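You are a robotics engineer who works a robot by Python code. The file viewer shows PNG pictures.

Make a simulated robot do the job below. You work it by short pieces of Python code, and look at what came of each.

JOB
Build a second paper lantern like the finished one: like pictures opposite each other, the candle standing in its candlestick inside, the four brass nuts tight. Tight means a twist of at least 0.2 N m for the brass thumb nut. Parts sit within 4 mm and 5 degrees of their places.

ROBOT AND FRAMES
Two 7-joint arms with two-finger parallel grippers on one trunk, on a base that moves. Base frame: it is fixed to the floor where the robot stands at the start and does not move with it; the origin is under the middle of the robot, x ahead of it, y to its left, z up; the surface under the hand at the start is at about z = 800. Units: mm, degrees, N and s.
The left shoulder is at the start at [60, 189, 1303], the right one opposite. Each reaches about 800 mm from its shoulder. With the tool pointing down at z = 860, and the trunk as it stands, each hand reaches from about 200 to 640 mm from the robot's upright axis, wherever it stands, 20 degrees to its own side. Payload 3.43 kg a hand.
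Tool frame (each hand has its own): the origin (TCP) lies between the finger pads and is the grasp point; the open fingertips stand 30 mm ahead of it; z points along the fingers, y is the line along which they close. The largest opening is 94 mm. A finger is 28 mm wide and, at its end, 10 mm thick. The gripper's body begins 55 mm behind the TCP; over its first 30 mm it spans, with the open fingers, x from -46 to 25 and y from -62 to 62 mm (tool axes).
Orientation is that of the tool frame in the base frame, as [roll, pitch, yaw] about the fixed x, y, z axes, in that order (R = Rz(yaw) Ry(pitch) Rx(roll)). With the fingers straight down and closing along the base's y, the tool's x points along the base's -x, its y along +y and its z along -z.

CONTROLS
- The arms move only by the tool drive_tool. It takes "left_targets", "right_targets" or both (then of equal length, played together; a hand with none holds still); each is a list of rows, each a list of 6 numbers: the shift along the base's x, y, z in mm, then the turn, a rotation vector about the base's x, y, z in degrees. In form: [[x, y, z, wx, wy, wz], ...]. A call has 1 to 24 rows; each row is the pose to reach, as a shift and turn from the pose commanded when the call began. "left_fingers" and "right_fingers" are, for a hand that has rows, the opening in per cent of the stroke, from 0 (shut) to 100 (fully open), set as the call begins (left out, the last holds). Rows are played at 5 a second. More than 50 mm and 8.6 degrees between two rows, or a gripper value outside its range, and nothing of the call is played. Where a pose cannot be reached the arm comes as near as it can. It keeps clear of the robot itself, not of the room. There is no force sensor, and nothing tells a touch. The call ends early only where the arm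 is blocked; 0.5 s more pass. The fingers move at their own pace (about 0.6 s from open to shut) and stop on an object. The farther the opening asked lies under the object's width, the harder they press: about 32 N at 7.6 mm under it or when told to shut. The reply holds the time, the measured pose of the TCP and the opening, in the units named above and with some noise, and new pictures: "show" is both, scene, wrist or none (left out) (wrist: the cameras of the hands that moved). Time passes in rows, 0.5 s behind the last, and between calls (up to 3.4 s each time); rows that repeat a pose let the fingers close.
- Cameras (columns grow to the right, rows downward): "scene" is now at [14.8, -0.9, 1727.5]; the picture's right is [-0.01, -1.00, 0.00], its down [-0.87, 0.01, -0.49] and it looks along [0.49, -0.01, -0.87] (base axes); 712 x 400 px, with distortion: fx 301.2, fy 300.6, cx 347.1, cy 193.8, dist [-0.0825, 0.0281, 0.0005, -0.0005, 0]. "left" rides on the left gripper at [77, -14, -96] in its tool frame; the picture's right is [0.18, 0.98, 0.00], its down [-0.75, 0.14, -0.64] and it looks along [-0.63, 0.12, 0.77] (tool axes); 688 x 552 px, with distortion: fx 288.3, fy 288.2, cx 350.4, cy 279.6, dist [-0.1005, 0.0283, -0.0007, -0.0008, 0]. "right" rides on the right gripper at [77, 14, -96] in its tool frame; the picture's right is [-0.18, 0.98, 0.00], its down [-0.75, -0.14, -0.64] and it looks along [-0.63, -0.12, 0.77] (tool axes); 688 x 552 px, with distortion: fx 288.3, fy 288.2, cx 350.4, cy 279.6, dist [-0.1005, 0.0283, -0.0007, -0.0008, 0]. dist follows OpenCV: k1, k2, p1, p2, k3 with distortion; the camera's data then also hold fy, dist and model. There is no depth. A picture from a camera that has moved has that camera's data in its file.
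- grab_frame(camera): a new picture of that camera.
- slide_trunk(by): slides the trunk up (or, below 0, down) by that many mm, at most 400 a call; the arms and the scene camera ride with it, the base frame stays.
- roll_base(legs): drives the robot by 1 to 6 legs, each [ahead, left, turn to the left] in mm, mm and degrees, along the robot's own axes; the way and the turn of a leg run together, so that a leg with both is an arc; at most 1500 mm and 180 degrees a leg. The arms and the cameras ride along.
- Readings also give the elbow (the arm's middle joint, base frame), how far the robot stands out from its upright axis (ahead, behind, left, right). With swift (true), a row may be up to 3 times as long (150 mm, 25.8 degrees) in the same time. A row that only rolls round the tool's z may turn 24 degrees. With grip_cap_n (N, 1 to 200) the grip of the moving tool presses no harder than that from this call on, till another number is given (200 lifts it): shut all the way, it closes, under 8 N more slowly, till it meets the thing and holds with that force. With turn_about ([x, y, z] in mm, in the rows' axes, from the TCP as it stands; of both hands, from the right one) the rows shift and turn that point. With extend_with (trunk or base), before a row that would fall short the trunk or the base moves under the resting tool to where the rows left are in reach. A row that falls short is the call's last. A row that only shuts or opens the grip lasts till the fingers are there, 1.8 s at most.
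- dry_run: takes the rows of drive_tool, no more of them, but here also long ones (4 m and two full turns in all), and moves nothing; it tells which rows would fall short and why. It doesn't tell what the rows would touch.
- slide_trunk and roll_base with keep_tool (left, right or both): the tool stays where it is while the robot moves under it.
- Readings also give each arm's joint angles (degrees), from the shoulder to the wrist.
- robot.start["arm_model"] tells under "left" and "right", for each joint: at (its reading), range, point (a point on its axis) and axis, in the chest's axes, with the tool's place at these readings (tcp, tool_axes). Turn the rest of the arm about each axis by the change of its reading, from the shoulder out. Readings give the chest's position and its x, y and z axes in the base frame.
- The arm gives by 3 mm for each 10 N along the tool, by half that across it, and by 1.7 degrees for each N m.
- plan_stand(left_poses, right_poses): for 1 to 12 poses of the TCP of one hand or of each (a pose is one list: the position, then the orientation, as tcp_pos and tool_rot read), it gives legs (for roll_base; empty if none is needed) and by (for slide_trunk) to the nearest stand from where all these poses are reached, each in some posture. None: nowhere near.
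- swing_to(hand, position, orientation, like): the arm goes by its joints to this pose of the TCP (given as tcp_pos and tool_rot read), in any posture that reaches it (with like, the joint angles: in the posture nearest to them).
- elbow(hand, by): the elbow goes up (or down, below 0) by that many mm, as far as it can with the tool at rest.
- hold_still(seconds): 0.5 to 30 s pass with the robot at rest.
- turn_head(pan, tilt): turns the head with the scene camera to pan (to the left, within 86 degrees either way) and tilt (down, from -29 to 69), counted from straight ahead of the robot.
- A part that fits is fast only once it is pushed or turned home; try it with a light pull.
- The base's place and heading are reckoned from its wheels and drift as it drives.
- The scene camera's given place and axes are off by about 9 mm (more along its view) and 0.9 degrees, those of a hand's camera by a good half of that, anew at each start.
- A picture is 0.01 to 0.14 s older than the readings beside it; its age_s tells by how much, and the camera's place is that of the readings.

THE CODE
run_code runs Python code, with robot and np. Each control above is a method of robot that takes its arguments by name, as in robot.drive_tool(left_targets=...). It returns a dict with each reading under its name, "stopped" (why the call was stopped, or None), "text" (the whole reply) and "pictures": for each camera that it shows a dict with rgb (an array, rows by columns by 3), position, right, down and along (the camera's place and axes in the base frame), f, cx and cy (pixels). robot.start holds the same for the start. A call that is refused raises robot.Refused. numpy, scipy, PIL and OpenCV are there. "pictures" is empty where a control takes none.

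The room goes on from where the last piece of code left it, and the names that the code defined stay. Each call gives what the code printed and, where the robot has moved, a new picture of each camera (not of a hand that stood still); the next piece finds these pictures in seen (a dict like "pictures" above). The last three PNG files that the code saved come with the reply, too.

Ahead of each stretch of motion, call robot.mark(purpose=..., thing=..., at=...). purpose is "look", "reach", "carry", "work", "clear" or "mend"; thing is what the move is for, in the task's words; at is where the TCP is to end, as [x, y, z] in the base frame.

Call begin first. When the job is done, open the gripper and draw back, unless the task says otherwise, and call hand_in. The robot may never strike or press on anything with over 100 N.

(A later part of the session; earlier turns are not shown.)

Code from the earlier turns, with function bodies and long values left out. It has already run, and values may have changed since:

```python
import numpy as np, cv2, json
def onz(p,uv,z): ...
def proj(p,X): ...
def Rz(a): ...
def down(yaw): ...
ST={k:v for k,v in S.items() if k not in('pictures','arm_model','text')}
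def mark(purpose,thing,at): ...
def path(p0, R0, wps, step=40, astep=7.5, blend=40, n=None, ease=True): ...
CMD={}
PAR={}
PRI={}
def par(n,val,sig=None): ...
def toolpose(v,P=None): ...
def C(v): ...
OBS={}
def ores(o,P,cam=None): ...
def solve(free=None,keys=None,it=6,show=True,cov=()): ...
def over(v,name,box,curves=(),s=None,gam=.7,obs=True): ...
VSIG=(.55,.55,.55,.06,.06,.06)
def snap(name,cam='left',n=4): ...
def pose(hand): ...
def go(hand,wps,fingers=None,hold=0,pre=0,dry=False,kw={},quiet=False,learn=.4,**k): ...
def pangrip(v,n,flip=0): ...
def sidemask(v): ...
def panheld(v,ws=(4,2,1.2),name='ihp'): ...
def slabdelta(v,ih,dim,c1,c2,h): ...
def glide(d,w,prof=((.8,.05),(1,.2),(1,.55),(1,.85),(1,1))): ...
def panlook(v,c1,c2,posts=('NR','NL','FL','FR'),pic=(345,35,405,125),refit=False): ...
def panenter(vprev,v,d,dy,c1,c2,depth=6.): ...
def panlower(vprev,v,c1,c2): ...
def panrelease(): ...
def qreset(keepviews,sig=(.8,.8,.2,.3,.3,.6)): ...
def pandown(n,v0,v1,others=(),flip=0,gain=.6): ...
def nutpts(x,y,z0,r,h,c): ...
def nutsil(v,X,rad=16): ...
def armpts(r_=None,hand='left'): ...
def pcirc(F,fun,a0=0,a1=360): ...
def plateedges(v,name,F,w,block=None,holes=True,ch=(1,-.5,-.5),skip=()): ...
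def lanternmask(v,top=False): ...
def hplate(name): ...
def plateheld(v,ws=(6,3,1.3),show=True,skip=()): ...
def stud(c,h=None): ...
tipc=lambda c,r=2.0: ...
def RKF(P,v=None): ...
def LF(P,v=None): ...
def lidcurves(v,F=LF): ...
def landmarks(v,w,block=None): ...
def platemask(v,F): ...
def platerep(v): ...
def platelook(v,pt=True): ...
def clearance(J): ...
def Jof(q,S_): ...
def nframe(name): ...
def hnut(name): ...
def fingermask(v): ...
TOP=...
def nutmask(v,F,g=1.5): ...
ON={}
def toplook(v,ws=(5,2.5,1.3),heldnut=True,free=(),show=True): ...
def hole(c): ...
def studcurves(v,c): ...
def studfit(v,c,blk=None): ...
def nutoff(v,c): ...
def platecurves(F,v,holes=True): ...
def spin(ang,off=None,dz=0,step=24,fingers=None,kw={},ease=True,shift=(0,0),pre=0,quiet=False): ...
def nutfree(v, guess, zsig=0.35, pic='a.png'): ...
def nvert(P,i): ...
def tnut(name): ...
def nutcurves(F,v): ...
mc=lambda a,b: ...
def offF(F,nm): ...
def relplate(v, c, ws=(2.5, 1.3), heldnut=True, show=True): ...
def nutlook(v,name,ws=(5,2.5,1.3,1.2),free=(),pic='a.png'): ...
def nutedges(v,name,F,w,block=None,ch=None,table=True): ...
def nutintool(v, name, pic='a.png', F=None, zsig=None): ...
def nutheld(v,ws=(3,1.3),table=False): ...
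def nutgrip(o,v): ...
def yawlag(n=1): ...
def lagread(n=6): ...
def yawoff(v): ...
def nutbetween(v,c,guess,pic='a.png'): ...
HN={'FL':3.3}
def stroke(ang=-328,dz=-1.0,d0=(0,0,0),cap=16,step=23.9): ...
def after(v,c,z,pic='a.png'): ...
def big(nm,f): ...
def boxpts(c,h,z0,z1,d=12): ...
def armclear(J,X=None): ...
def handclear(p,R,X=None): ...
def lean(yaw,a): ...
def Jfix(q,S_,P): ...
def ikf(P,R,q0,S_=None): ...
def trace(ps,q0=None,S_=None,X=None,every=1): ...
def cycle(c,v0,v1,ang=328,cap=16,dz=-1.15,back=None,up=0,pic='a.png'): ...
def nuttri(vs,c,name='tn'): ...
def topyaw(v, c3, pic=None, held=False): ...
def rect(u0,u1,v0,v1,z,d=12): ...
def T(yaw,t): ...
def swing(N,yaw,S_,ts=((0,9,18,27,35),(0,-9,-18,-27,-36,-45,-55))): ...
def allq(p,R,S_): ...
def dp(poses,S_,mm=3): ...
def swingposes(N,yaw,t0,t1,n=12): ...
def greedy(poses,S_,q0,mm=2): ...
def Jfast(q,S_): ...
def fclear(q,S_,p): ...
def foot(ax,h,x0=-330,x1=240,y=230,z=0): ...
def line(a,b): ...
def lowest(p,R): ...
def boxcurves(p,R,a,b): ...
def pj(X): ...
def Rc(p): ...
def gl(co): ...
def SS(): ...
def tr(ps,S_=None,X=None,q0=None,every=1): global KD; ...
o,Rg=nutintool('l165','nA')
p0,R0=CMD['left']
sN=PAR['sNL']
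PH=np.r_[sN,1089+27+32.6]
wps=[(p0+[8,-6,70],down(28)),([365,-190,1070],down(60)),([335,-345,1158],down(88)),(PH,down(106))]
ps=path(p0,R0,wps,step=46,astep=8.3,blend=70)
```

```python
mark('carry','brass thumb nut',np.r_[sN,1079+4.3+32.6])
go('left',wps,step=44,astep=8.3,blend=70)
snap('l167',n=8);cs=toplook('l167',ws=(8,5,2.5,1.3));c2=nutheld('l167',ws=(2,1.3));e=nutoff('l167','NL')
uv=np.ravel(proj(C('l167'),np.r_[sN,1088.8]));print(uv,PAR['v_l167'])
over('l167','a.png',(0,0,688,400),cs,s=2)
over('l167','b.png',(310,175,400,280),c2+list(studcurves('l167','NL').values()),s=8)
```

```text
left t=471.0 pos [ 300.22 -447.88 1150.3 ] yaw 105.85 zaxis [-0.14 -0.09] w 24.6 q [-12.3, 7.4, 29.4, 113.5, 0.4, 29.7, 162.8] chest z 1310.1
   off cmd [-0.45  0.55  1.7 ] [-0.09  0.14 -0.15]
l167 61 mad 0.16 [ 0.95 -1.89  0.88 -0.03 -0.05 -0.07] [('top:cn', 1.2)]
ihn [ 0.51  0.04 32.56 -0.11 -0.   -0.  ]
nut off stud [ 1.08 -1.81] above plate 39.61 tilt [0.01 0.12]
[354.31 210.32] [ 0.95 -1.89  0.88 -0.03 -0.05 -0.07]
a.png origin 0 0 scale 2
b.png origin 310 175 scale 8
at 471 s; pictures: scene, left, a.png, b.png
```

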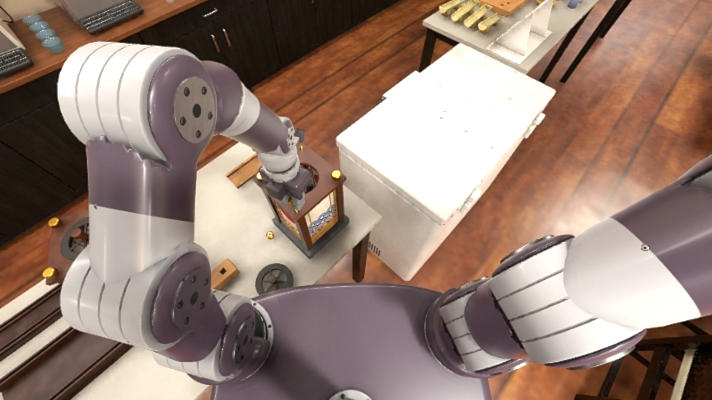

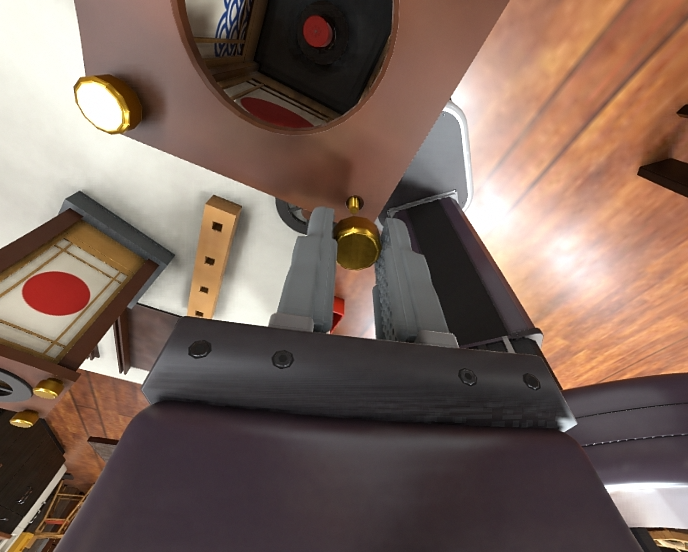

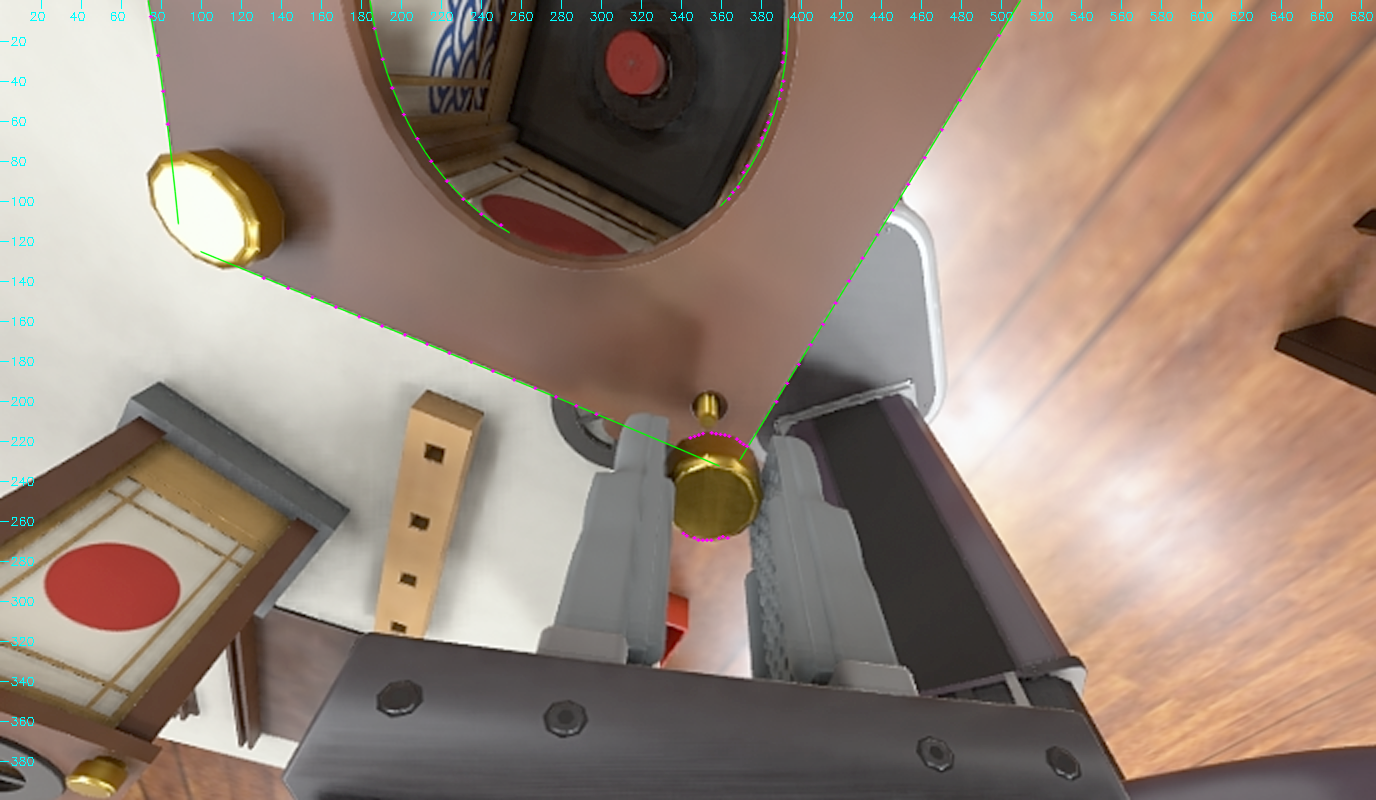

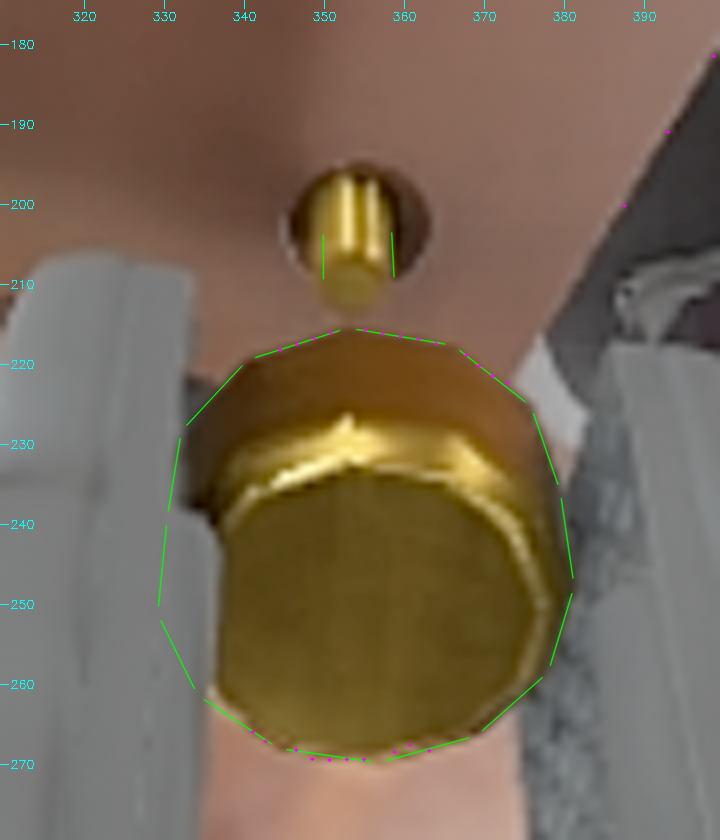

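```python
a=np.ravel(onz(C('l167'),[353.8,210.0],1088.85));print(a);PAR['sNL'][:]=a[:2];PRI['sNL'][:]=a[:2];e=nutoff('l167','NL')
glide(np.r_[-.7*e[:2],-(e[2]-13.8)],np.zeros(3))
snap('l168',n=8);cs=toplook('l168');c2=nutheld('l168',ws=(2,1.3));e=nutoff('l168','NL');print(pose('left')[0]-CMD['left'][0])
hc=pcirc(TOP,lambda P:(np.r_[hole('NL')[:2]-PAR['top'][:2],0],5.3),0,360)
over('l168','b.png',(310,185,400,280),c2+list(studcurves('l168','NL').values())+[hc],s=8)
```

```text
[ 301.09 -448.5  1088.85]
nut off stud [ 0.67 -1.74] above plate 39.61 tilt [0.01 0.12]
l168 50 mad 0.13 [ 0.81 -1.01 -0.71 -0.02  0.01 -0.07] []
ihn [ 0.76  0.04 32.52  0.06 -0.   -0.  ]
nut off stud [ 1.31 -0.49] above plate 12.29 tilt [ 0.06 -0.11]
[ 1.3  -0.53  0.53]
b.png origin 310 185 scale 8
at 472 s; pictures: scene, left, b.png
```

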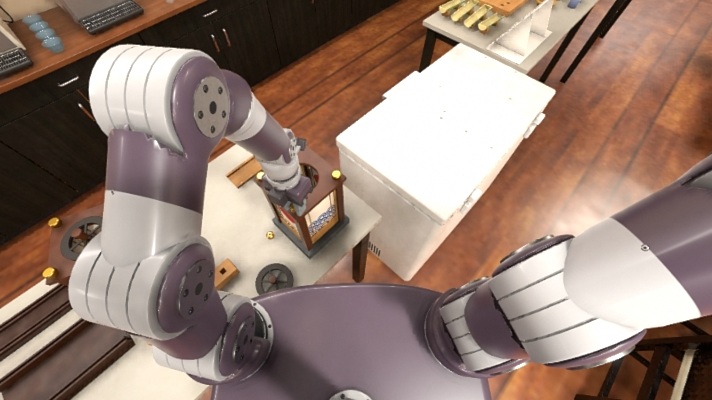

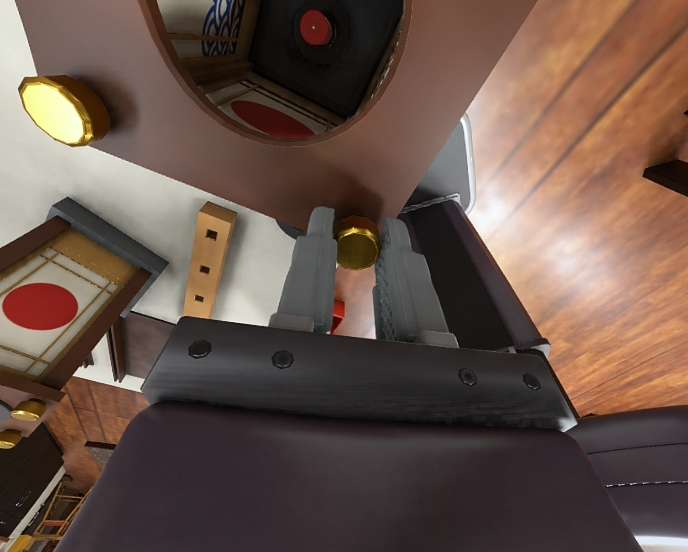

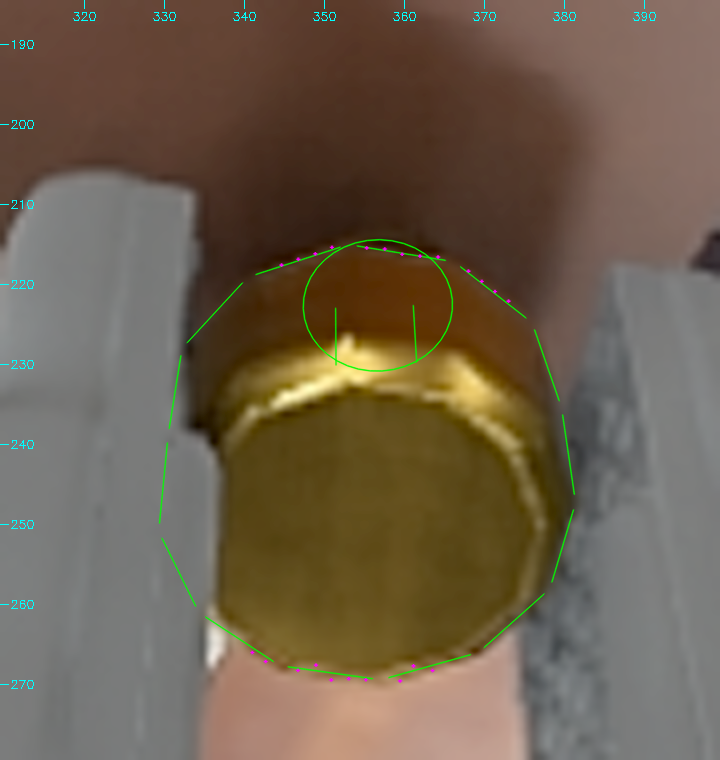

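```python
glide(np.array([-.9,0.1,-9.3]),np.zeros(3),prof=((1,.03),(1,.2),(1,.5),(1,.75),(1,1)))
par('ihn',[.3,.1,32.56,0,0,0],[.1,.1,.05,1,.02,.02])
snap('l169',n=8);cs=toplook('l169');c2=nutheld('l169',ws=(2,1.3));e=nutoff('l169','NL');print(pose('left')[0]-CMD['left'][0],PAR['v_l169'])
over('l169','b.png',(310,185,400,280),c2,s=8)
```

```text
l169 49 mad 0.15 [ 1.55 -0.18  0.11 -0.02 -0.01 -0.03] []
ihn [ 0.74  0.12 32.6  -0.05 -0.   -0.  ]
nut off stud [-0.2   0.06] above plate 4.44 tilt [-0.06  0.09]
[ 0.03 -0.61  1.79] [ 1.55 -0.18  0.11 -0.02 -0.01 -0.03]
b.png origin 310 185 scale 8
at 474 s; pictures: scene, left, b.png
```

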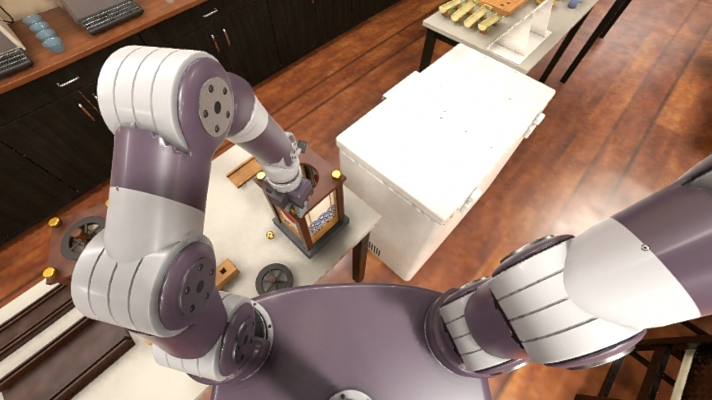

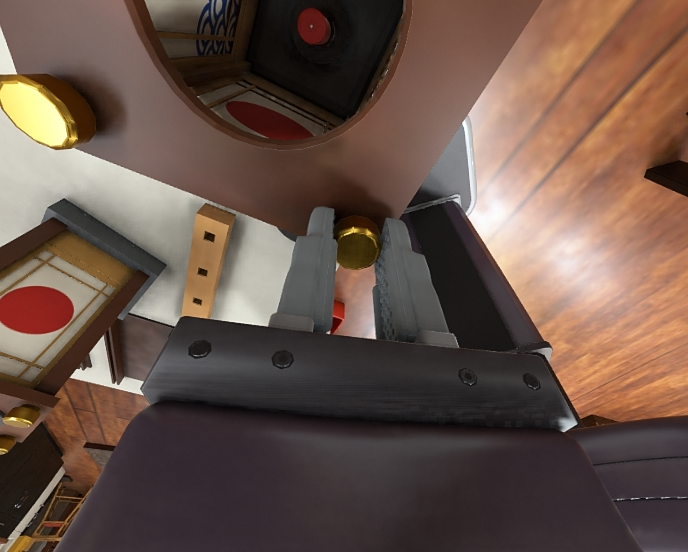

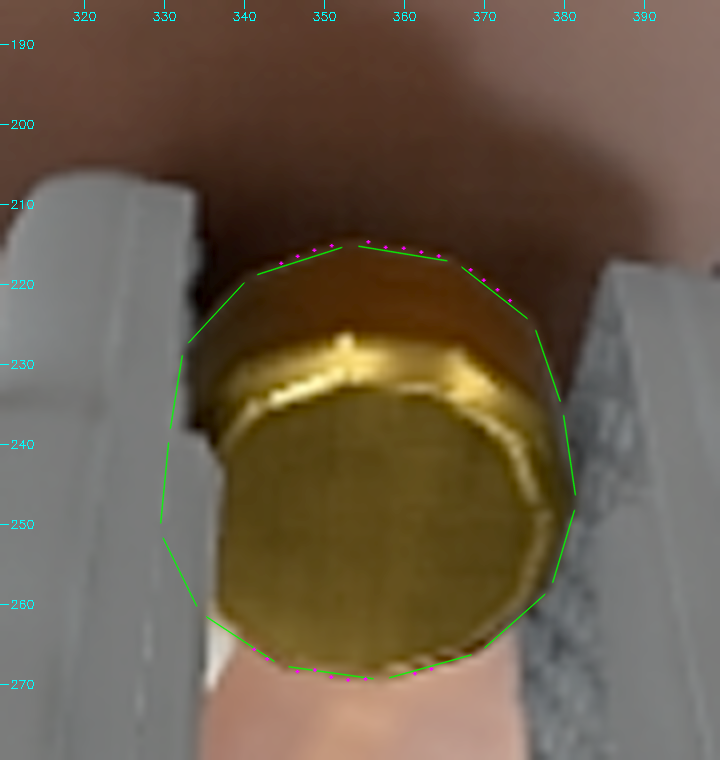

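```python
def cycle(c,v0,v1,ang=328,cap=16,dz=-1.0,up=0,pic='a.png'):
    spin(ang,fingers=44,pre=1,quiet=True,dz=up)
    o,Rg=nutbetween(v0,c,[0,0,34.5],pic=None);y0=topyaw(v0,PAR['fn'][:3])[0]
    p,R=toolpose(v0);zg=p[2]-PAR['top'][2]-HN[c];o=o+(zg-o[2])*np.array([-.6,.11,1]);print('in tool',o,'-> yaw if no slip',round((y0-ang)%30,1))
    d0=Rg@[.6*o[0],.6*(o[1]-.2),0] if np.hypot(o[0],o[1]-.2)>1.2 else np.zeros(3)
    if abs(zg-34.5)>1.2: d0=d0+[0,0,34.5-zg];zg=34.5
    stroke(-ang,dz,d0,cap);e=after(v1,c,zg,pic);topyaw(v1,hnut('ihn')(PAR,v1)[0]);return e
mark('work','brass thumb nut',np.r_[PAR['sNL'],1079+34.5])
spin(-328,dz=-0.5)
e=after('l170','NL',32.56,pic=None);HN['NL']=float(e[2]);topyaw('l170',hnut('ihn')(PAR,'l170')[0])
if 2.5<e[2]<4.6:
    e=cycle('NL','l171','l172',up=2.5);HN['NL']=float(e[2])
```

```text
t 477.1 stopped None q7 -164.6 w 24.6 off cmd [-0.1   0.33  1.31] [ 0.15 -0.08  0.36]
ihn [ 0.94  0.14 32.54  1.   -0.   -0.  ]
nut off stud [-1.17  1.06] above plate 1.98 tilt [-0.02 -0.19]
lag [0.33 0.38] tool [ 299.29 -446.81 1113.49] [ 0.94  0.08 -2.09]
l170 top yaw 18.1 best [18.   10.2  -0.62  0.25] contrast 0.048
at 477 s; pictures: scene, left
```

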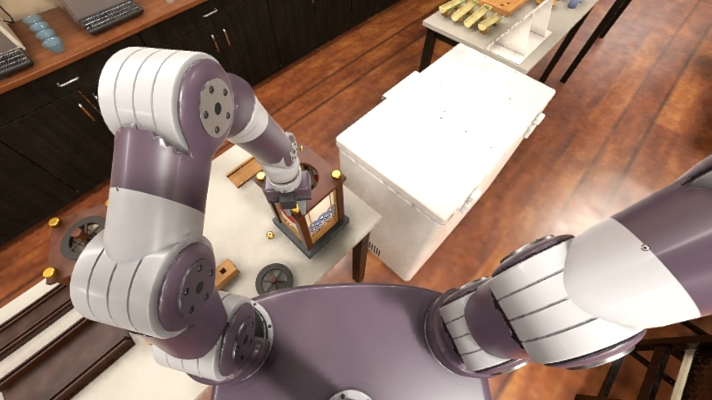

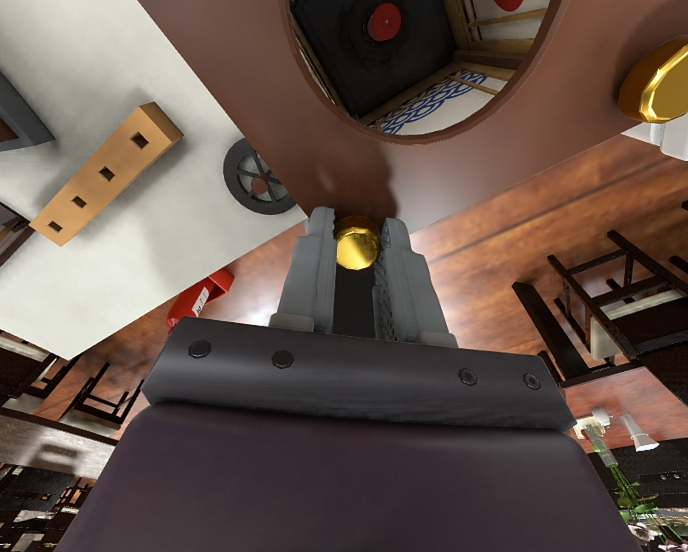

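```python
print(ST['left_joint angles'],pose('left')[0],CMD['left'][0],VSIG)
cs=toplook('l170',ws=(3,1.5,1.3));over('l170','a.png',(100,0,688,300),cs,s=2.4 if False else 2)
print([(k[1],len(OBS[k][3]),np.round(np.median(ores(OBS[k],PAR)),2)) for k in OBS if k[0]=='l170'])
```

```text
[-12.4, 11.1, 33.6, 111.7, 0.3, 23.7, -164.6] [ 299.02 -446.56 1114.98] [ 299.12 -446.89 1113.67] (0.55, 0.55, 0.55, 0.06, 0.06, 0.06)
l170 48 mad 0.27 [ 1.02 -0.06 -1.88  0.01  0.    0.06] [('top:cn', 0.6)]
a.png origin 100 0 scale 2
[('ihn:7_6', 4, np.float64(0.37)), ('ihn:6_5', 5, np.float64(0.11)), ('ihn:5_4', 3, np.float64(0.1)), ('ihn:13_12', 3, np.float64(0.18)), ('ihn:12_23', 5, np.float64(0.43)), ('ihn:23_22', 2, np.float64(-0.19)), ('top:eNLNR', 13, np.float64(-0.11)), ('top:eFLNL', 13, np.float64(-0.12)), ('top:cn', 16, np.float64(0.58)), ('top:cf', 6, np.float64(0.06))]
at 477 s; pictures: a.png
```

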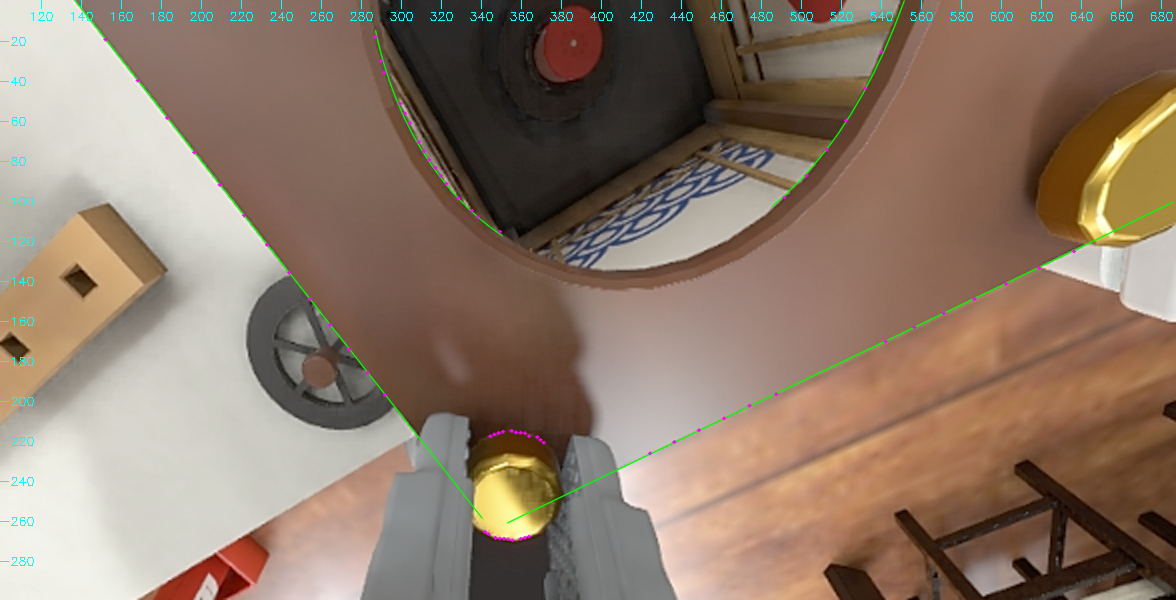

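```python
VSIG0=VSIG;VSIG=(0.55,0.55,0.2,0.06,0.06,0.06)
HN['NL']=3.5
e=cycle('NL','l171','l172',up=2.8,pic=None);print(e);HN['NL']=2.6
e=cycle('NL','l173','l174');print(e);HN['NL']=1.7
```

```text
l171 nut [ 301.33 -449.49 1084.12  108.73] in tool [ 2.07  0.41 31.94] flat off 2.6
l171 top yaw 19.5 best [20.    9.95  0.25 -0.12] contrast 0.041
in tool [ 1.08  0.59 33.6 ] -> yaw if no slip 21.5
t 485.4 stopped None q7 -164.9 w 25.2 off cmd [-0.44  0.93 -1.02] [0.2  0.12 0.18]
ihn [ 1.93 -0.31 33.59  4.42 -0.   -0.  ]
nut off stud [1.28 2.18] above plate 1.81 tilt [ 0.13 -0.23]
lag [0.12 0.2 ] tool [ 300.8  -445.39 1114.37] [ 2.02  0.36 -0.18]
l172 top yaw 23.5 best [22.   10.2  -0.88  0.38] contrast 0.017
[1.28 2.18 1.81]
l173 nut [ 301.6  -449.23 1082.89  111.5 ] in tool [ 1.58 -0.61 31.2 ] flat off 5.3
l173 top yaw 20.6 best [21.    9.95  0.25  0.  ] contrast 0.05
in tool [ 0.78 -0.47 32.53] -> yaw if no slip 22.6
t 493.4 stopped None q7 -165.1 w 25.3 off cmd [-0.71  0.32 -1.94] [0.12 0.09 0.17]
ihn [ 1.66  0.09 34.49 -0.81 -0.   -0.  ]
nut off stud [-0.32  0.64] above plate 1.11 tilt [ 0.13 -0.1 ]
lag [0.2  0.21] tool [ 299.67 -446.74 1114.57] [ 1.24 -0.04 -0.13]
a.png origin 315 195 scale 8
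l174 top yaw 10.3 best [ 9.   10.2  -0.62  0.12] contrast 0.032
[-0.32  0.64  1.11]
at 493 s; pictures: scene, a.png
```

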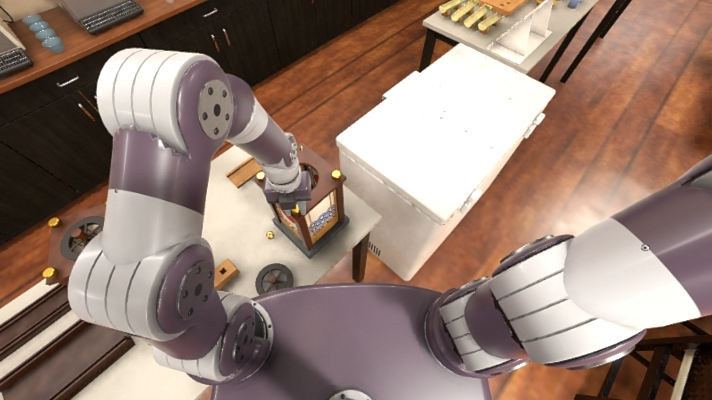

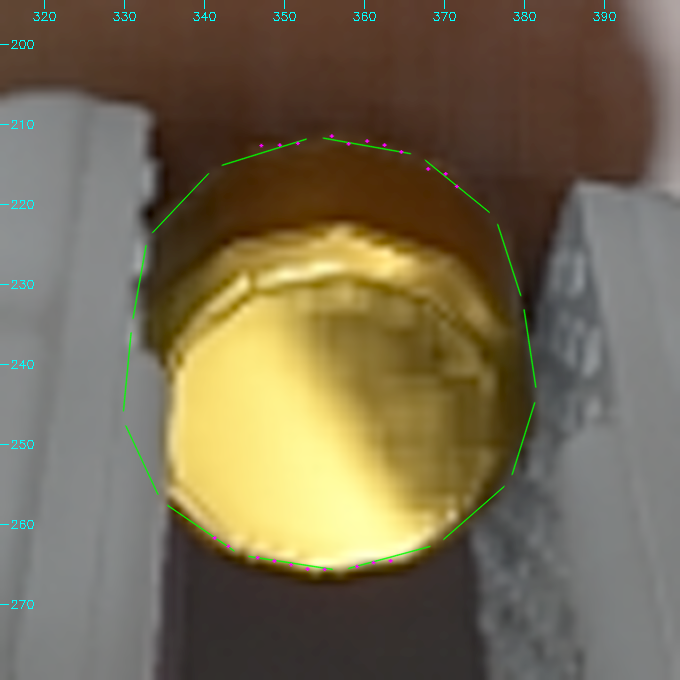

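```python
spin(165,fingers=44,pre=1)
o,Rg=nutbetween('l175','NL',[0,0,34.5],pic='b.png');topyaw('l175',PAR['fn'][:3])
def tri(vs,c,yaws):
    F=nuttri(vs,c)
    for v,y in zip(vs,yaws): par('tn'+v,[y],[3])
    for w in(3,2,1.3):
        for v in vs: nutedges(v,'tn',F,w,table=False)
        solve(free=lambda q:q[:2]=='tn',keys=lambda k:k[1][:3]=='tn:',show=False,it=3)
    print('tri',PAR['tn'],[PAR['tn'+v] for v in vs],[PAR['v_'+v][:3] for v in vs])
tri(['l173','l175'],'NL',[20.6,topyaw('l175',PAR['fn'][:3])[0]])
```

```text
t 496.2 stopped None q7 1.1 w 41.3 off cmd [-0.42 -0.93 -0.98] [ 0.04 -0.2   0.11]
l175 nut [ 300.55 -448.5  1079.62  -52.32] in tool [ 0.16 -0.09 35.72] flat off 4.5
b.png origin 315 195 scale 8
l175 top yaw 10.2 best [11.   10.2   0.75 -0.38] contrast 0.041
l175 top yaw 10.2 best [11.   10.2   0.75 -0.38] contrast 0.041
tri [ 300.51 -448.09 1080.24] [array([19.49]), array([10.24])] [array([ 1.69, -0.89, -0.1 ]), array([1.89, 0.06, 0.26])]
at 496 s; pictures: scene, left, b.png
```

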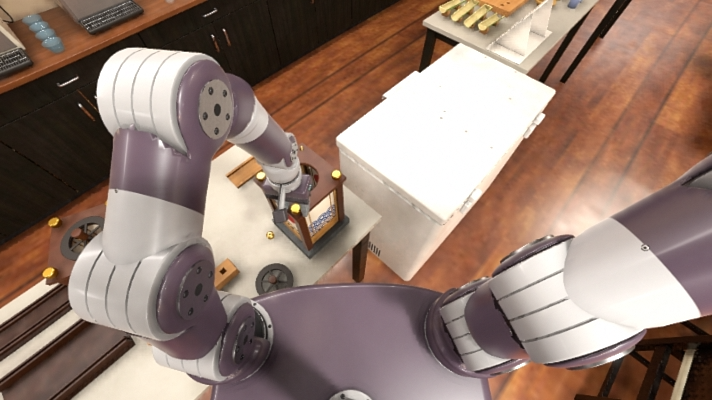

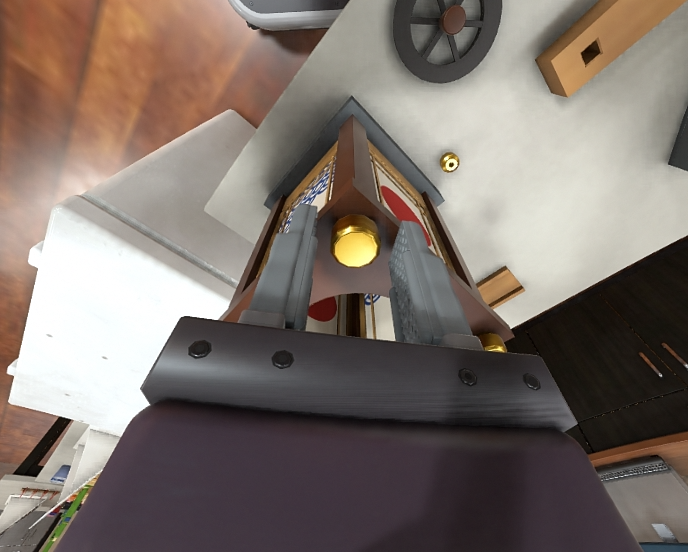

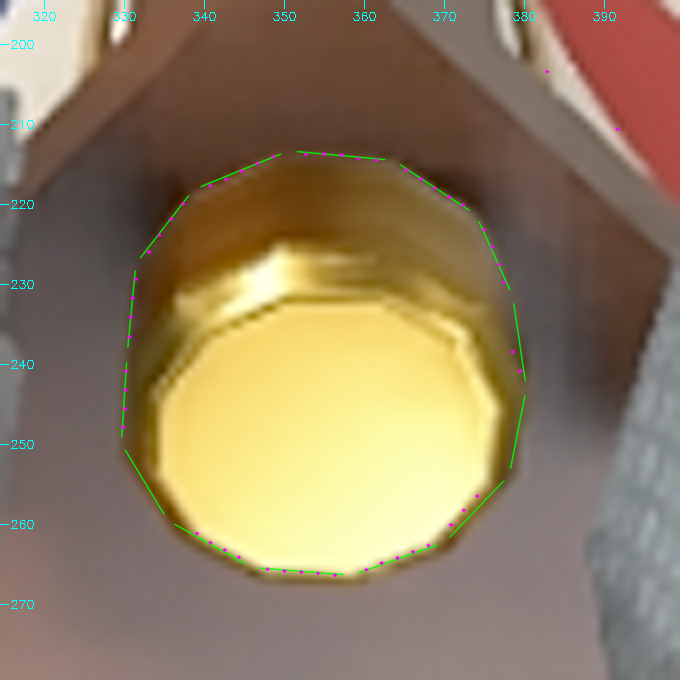

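```python
stroke(-165,-.6,(0,0,-.8),cap=200)
e=after('l176','NL',34.9);topyaw('l176',hnut('ihn')(PAR,'l176')[0]);print('no slip would be',(10.2-165)%30, pose('left')[0])
```

```text
t 499.0 stopped None q7 -165.5 w 24.4 off cmd [ 1.16 -0.19  0.11] [-0.06  0.07  0.06]
ihn [-0.19  0.01 34.9  12.72 -0.    0.  ]
nut off stud [-0.38  0.76] above plate 0.87 tilt [0.11 0.01]
lag [0.09 0.07] tool [ 300.92 -447.86 1114.74] [ 0.68 -0.8  -0.34]
a.png origin 315 195 scale 8
l176 top yaw 23.6 best [24.   10.2  -0.5  -0.12] contrast 0.045
no slip would be 25.19999999999999 [ 300.29 -447.08 1115.16]
at 499 s; pictures: scene, left, a.png
```

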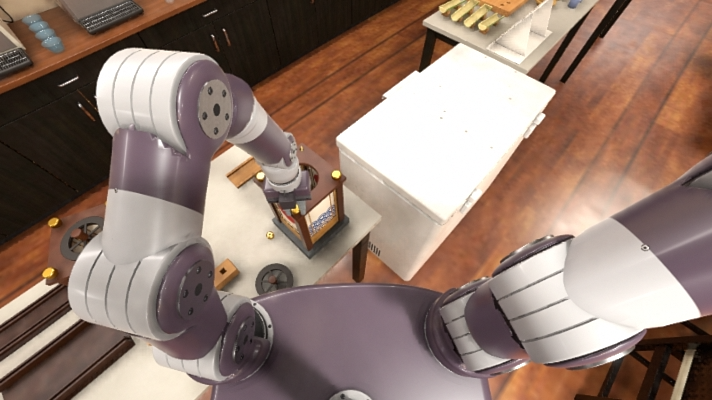

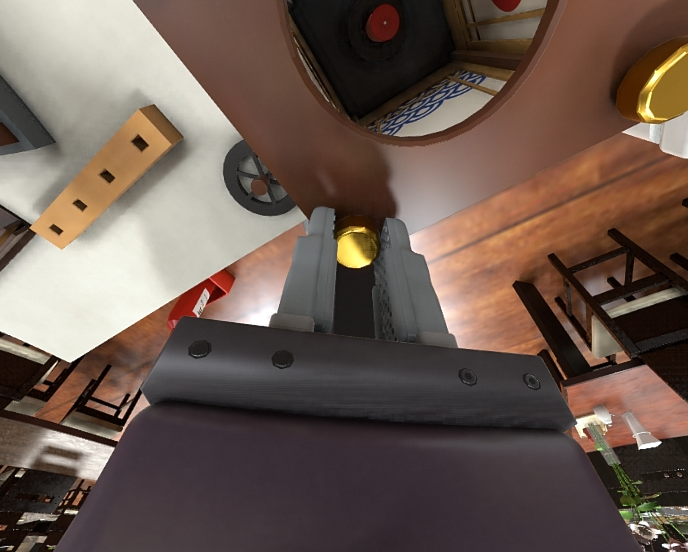

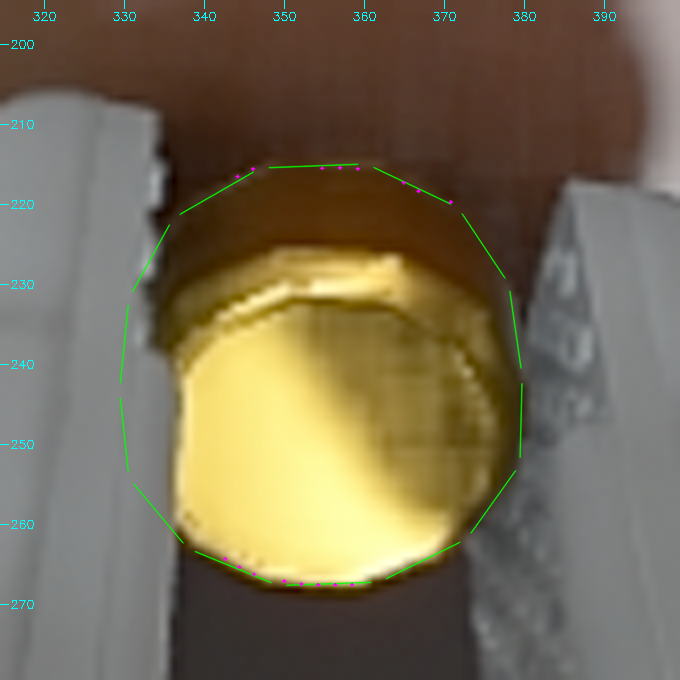

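```python
HN['NL']=0.9
e=cycle('NL','l177','l178',cap=200,dz=-.8);print(e,pose('left')[0])
```

```text
l177 nut [ 301.34 -449.15 1081.34  113.6 ] in tool [ 2.15  0.05 32.89] flat off 7.4
l177 top yaw 22.7 best [23.    9.95  0.25 -0.12] contrast 0.038
in tool [ 1.27  0.21 34.35] -> yaw if no slip 24.7
t 507.1 stopped None q7 -164.5 w 24.7 off cmd [-0.7   0.84  0.04] [ 0.11 -0.12  0.34]
ihn [ 1.44 -0.18 34.36 12.75 -0.    0.  ]
nut off stud [0.01 0.8 ] above plate 0.3 tilt [-0.08 -0.14]
lag [0.31 0.33] tool [ 299.85 -446.95 1113.63] [ 1.09 -0.35 -0.34]
a.png origin 315 195 scale 8
l178 top yaw 3.9 best [ 5.   10.2  -0.62 -0.25] contrast 0.038
[0.01 0.8  0.3 ] [ 298.63 -446.79 1114.29]
at 507 s; pictures: scene, a.png
```

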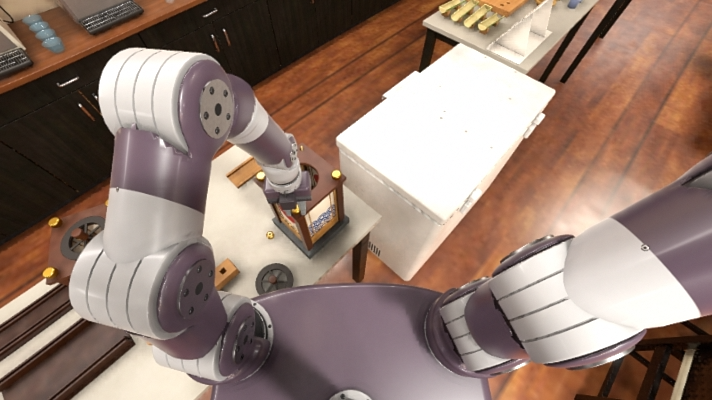

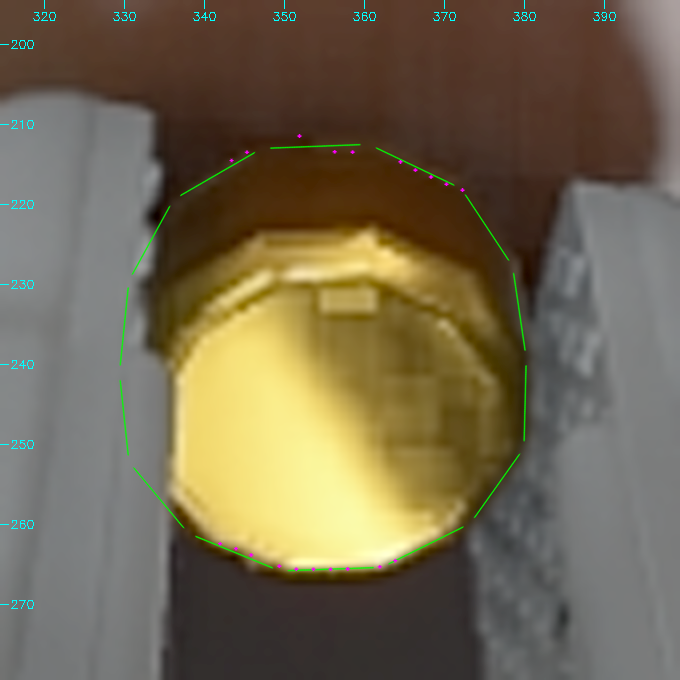

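```python
HN['NL']=0.1
def check(c,v0,v1,ang=75):
    spin(ang,fingers=40,pre=1,quiet=True)
    o,Rg=nutbetween(v0,c,[0,0,34.5],pic=None);y0=topyaw(v0,PAR['fn'][:3])[0]
    p,R=toolpose(v0);zg=p[2]-PAR['top'][2]-HN[c];o=o+(zg-o[2])*np.array([-.6,.11,1]);print('in tool',o,'-> yaw if no slip',round((y0-ang)%30,1))
    d0=Rg@[0,.6*(o[1]-.2),0] if abs(o[1]-.2)>1.2 else np.zeros(3)
    stroke(-ang,0,d0,200,step=20);e=after(v1,c,zg,'a.png');y1=topyaw(v1,hnut('ihn')(PAR,v1)[0])[0];print('turned (mod 30)',round((y0-y1+5)%30-5,1))
check('NL','l179','l180')
```

```text
l179 nut [ 301.35 -447.63 1079.91 -147.02] in tool [ 0.47 -0.52 34.06] flat off -0.2
l179 top yaw 2.3 best [ 2.   10.2   0.25 -0.5 ] contrast 0.057
in tool [-0.04 -0.42 34.9 ] -> yaw if no slip 17.3
t 510.8 stopped None q7 -164.5 w 25.0 off cmd [-0.24 -0.24 -1.27] [0.18 0.13 0.52]
ihn [-0.39  0.44 34.89 -6.62  0.   -0.  ]
nut off stud [-0.69  1.75] above plate -1.54 tilt [ 0.11 -0.19]
lag [0.49 0.6 ] tool [ 301.04 -446.8  1112.31] [ 1.81  0.97 -0.35]
a.png origin 315 195 scale 8
l180 top yaw 17.4 best [15.   10.2  -0.38  0.  ] contrast 0.023
turned (mod 30) 14.9
at 511 s; pictures: scene, a.png
```

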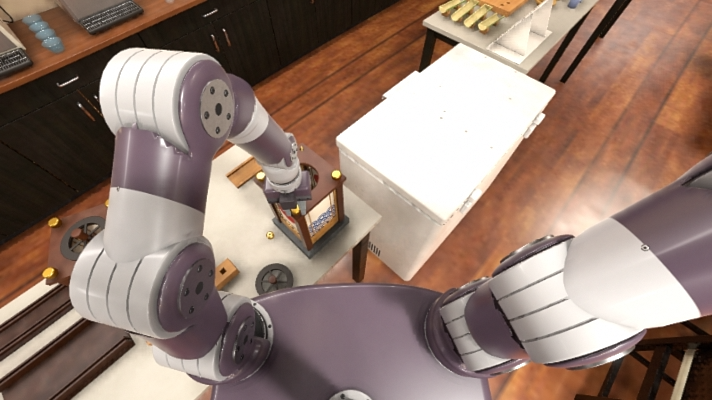

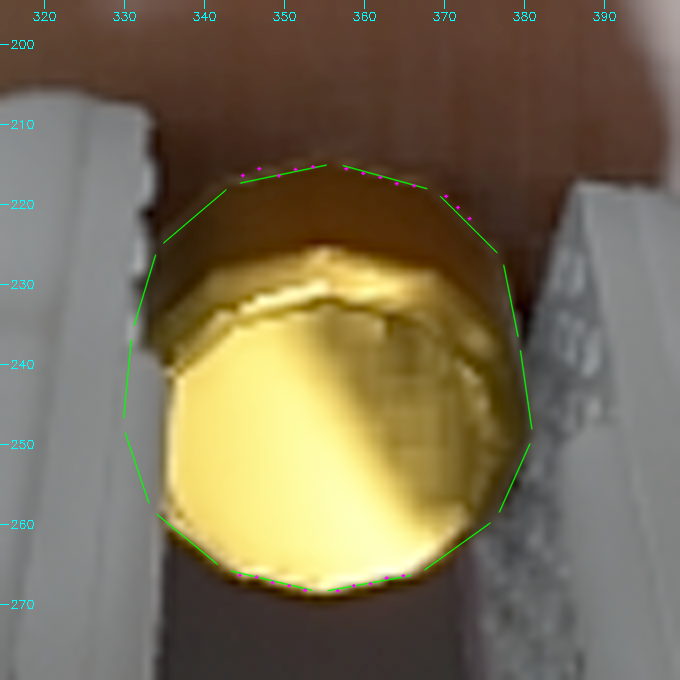

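```python
check('NL','l181','l182',ang=47)
```

```text
l181 nut [ 300.94 -447.85 1078.54 -164.67] in tool [ 0.3   1.12 34.82] flat off 10.4
l181 top yaw 13.3 best [12.   10.2  -0.75  0.25] contrast 0.044
in tool [ 0.61  1.06 34.3 ] -> yaw if no slip 26.3
t 513.9 stopped None q7 -164.1 w 25.1 off cmd [ 0.22 -0.15 -1.58] [0.3  0.03 0.62]
ihn [ 0.34 -0.34 34.29 -4.17 -0.   -0.  ]
nut off stud [-0.15  1.86] above plate -0.89 tilt [ 0.1 -0.3]
lag [0.63 0.7 ] tool [ 300.52 -446.85 1112.37] [ 0.98  0.75 -0.34]
a.png origin 315 195 scale 8
l182 top yaw 14.9 best [14.   10.2  -0.88 -0.5 ] contrast 0.033
turned (mod 30) -1.5
at 514 s; pictures: scene, a.png
```

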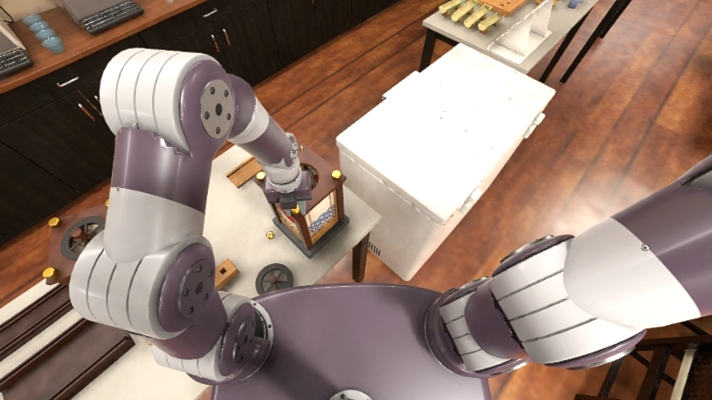

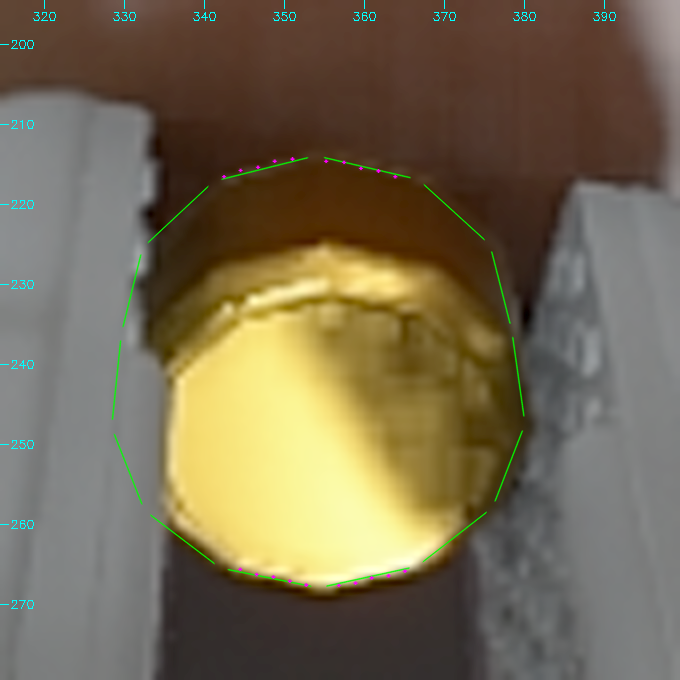

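```python
ON['NL']='nNL';par('nNL',[300.8,-447.9,1079.0,14],[1,1,.3,3])
p0,R0=CMD['left'];P1=np.array([300.25-1.3,-588.9+.2,1113.5])
mark('reach','brass thumb nut',P1)
wps=[(p0+[0,0,33],Rz(10)@R0),(P1+[0,0,33],down(-166)),(P1,down(-156))]
ps=path(p0,R0,wps,step=30,astep=8.3,blend=14);print([np.round(p) for p,R in ps]);tr(ps,every=20)
go('left',wps,fingers=46,pre=1,step=30,astep=8.3,blend=14)
del ON['NR'];HN['NR']=0.;PAR['sNR'][:]=[300.3,-588.9]
o,Rg=nutbetween('l183','NR',[0,0,34.5],pic='b.png');y0=topyaw('l183',PAR['fn'][:3])[0]
```

```text
[array([ 299., -448., 1128.]), array([ 299., -454., 1146.]), array([ 299., -477., 1147.]), array([ 299., -500., 1147.]), array([ 299., -523., 1147.]), array([ 299., -547., 1147.]), array([ 299., -570., 1147.]), array([ 299., -588., 1140.]), array([ 299., -589., 1122.]), array([ 299., -589., 1114.])]
0 [ 299. -448. 1128.] [ -12.   10.   32.  112.    0.   26. -161.] arm 200 {'fing': 0, 'body': 85, 'back': 120, 'cam': 125} 
9 [ 299. -589. 1114.] [-22.  31.  26.  83.  -0.  40. -89.] arm 185 {'fing': 0, 'body': 70, 'back': 106, 'cam': 112} 
left t=516.8 pos [ 299.41 -589.57 1111.12] yaw -155.58 zaxis [0.07 0.16] w 43.2 q [-22.6, 31.6, 24.4, 84.8, 0.0, 39.1, -88.0] chest z 1309.6
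   off cmd [ 0.46 -0.87 -2.38] [ 0.16 -0.07  0.42]
l183 nut [ 300.88 -588.67 1078.5  -162.59] in tool [ 1.87 -2.49 32.09] flat off -6.8
b.png origin 315 195 scale 8
l183 top yaw 25.4 best [24.   10.2  -0.38  0.38] contrast 0.087
at 517 s; pictures: scene, left, b.png
```

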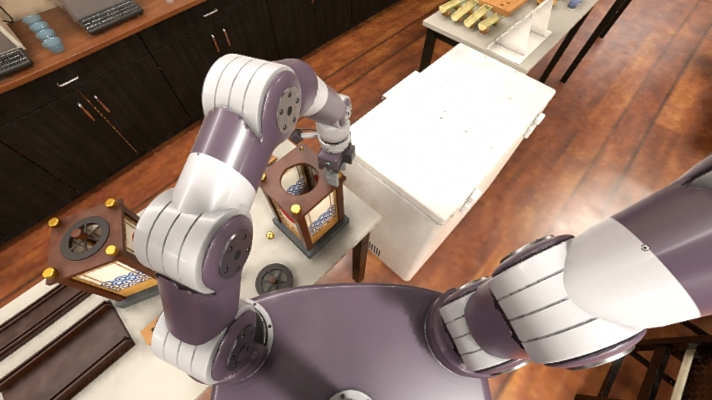

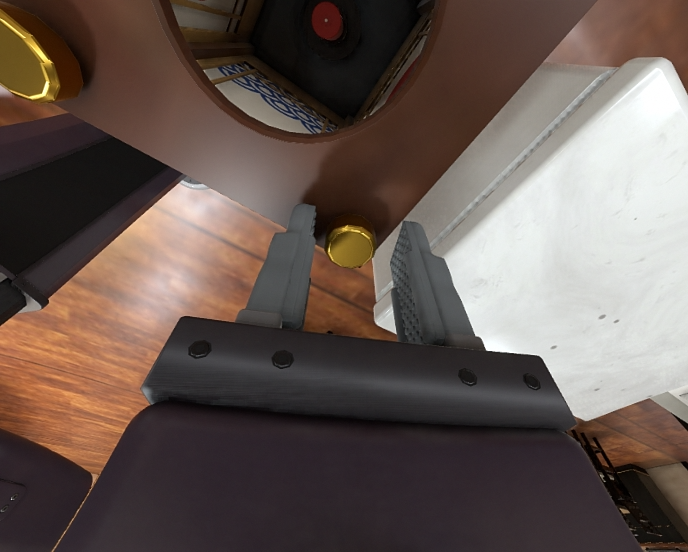

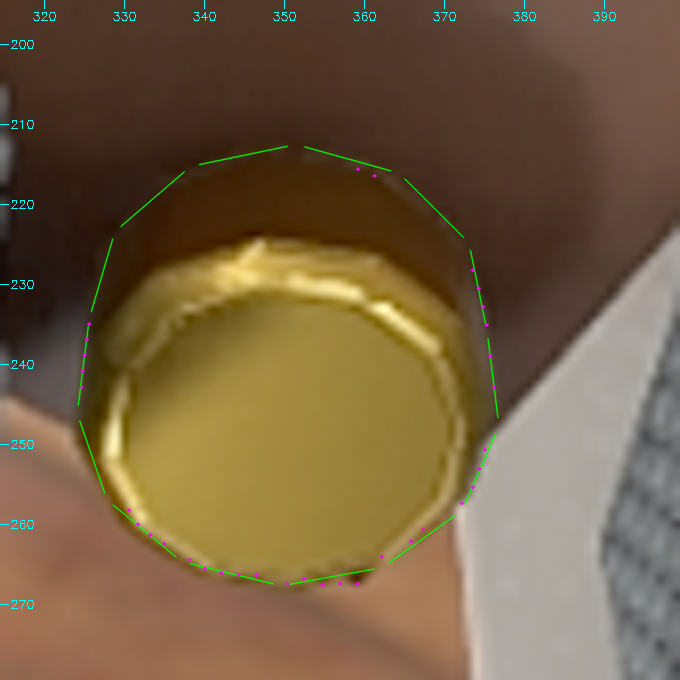

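```python
mark('work','brass thumb nut',P1)
stroke(-75,0,Rg@[.65*o[0],.7*(o[1]-.2),0]+[0,0,1.2],200,step=20);e=after('l184','NR',33.3,'a.png');y1=topyaw('l184',hnut('ihn')(PAR,'l184')[0])[0];print('turned (mod 30)',round((y0-y1+5)%30-5,1))
```

```text
t 518.5 stopped None q7 -163.2 w 24.9 off cmd [-0.62 -0.2  -1.05] [ 0.03 -0.08  0.16]
ihn [-0.28  0.36 33.28  3.28 -0.   -0.  ]
nut off stud [-0.09  1.26] above plate 1.13 tilt [-0.14 -0.08]
lag [0.16 0.17] tool [ 300.59 -587.67 1113.38] [ 1.93 -0.61  0.  ]
a.png origin 315 195 scale 8
l184 top yaw 18.1 best [19.   10.2  -0.5   0.25] contrast 0.02
turned (mod 30) 7.3
at 518 s; pictures: scene, left, a.png
```

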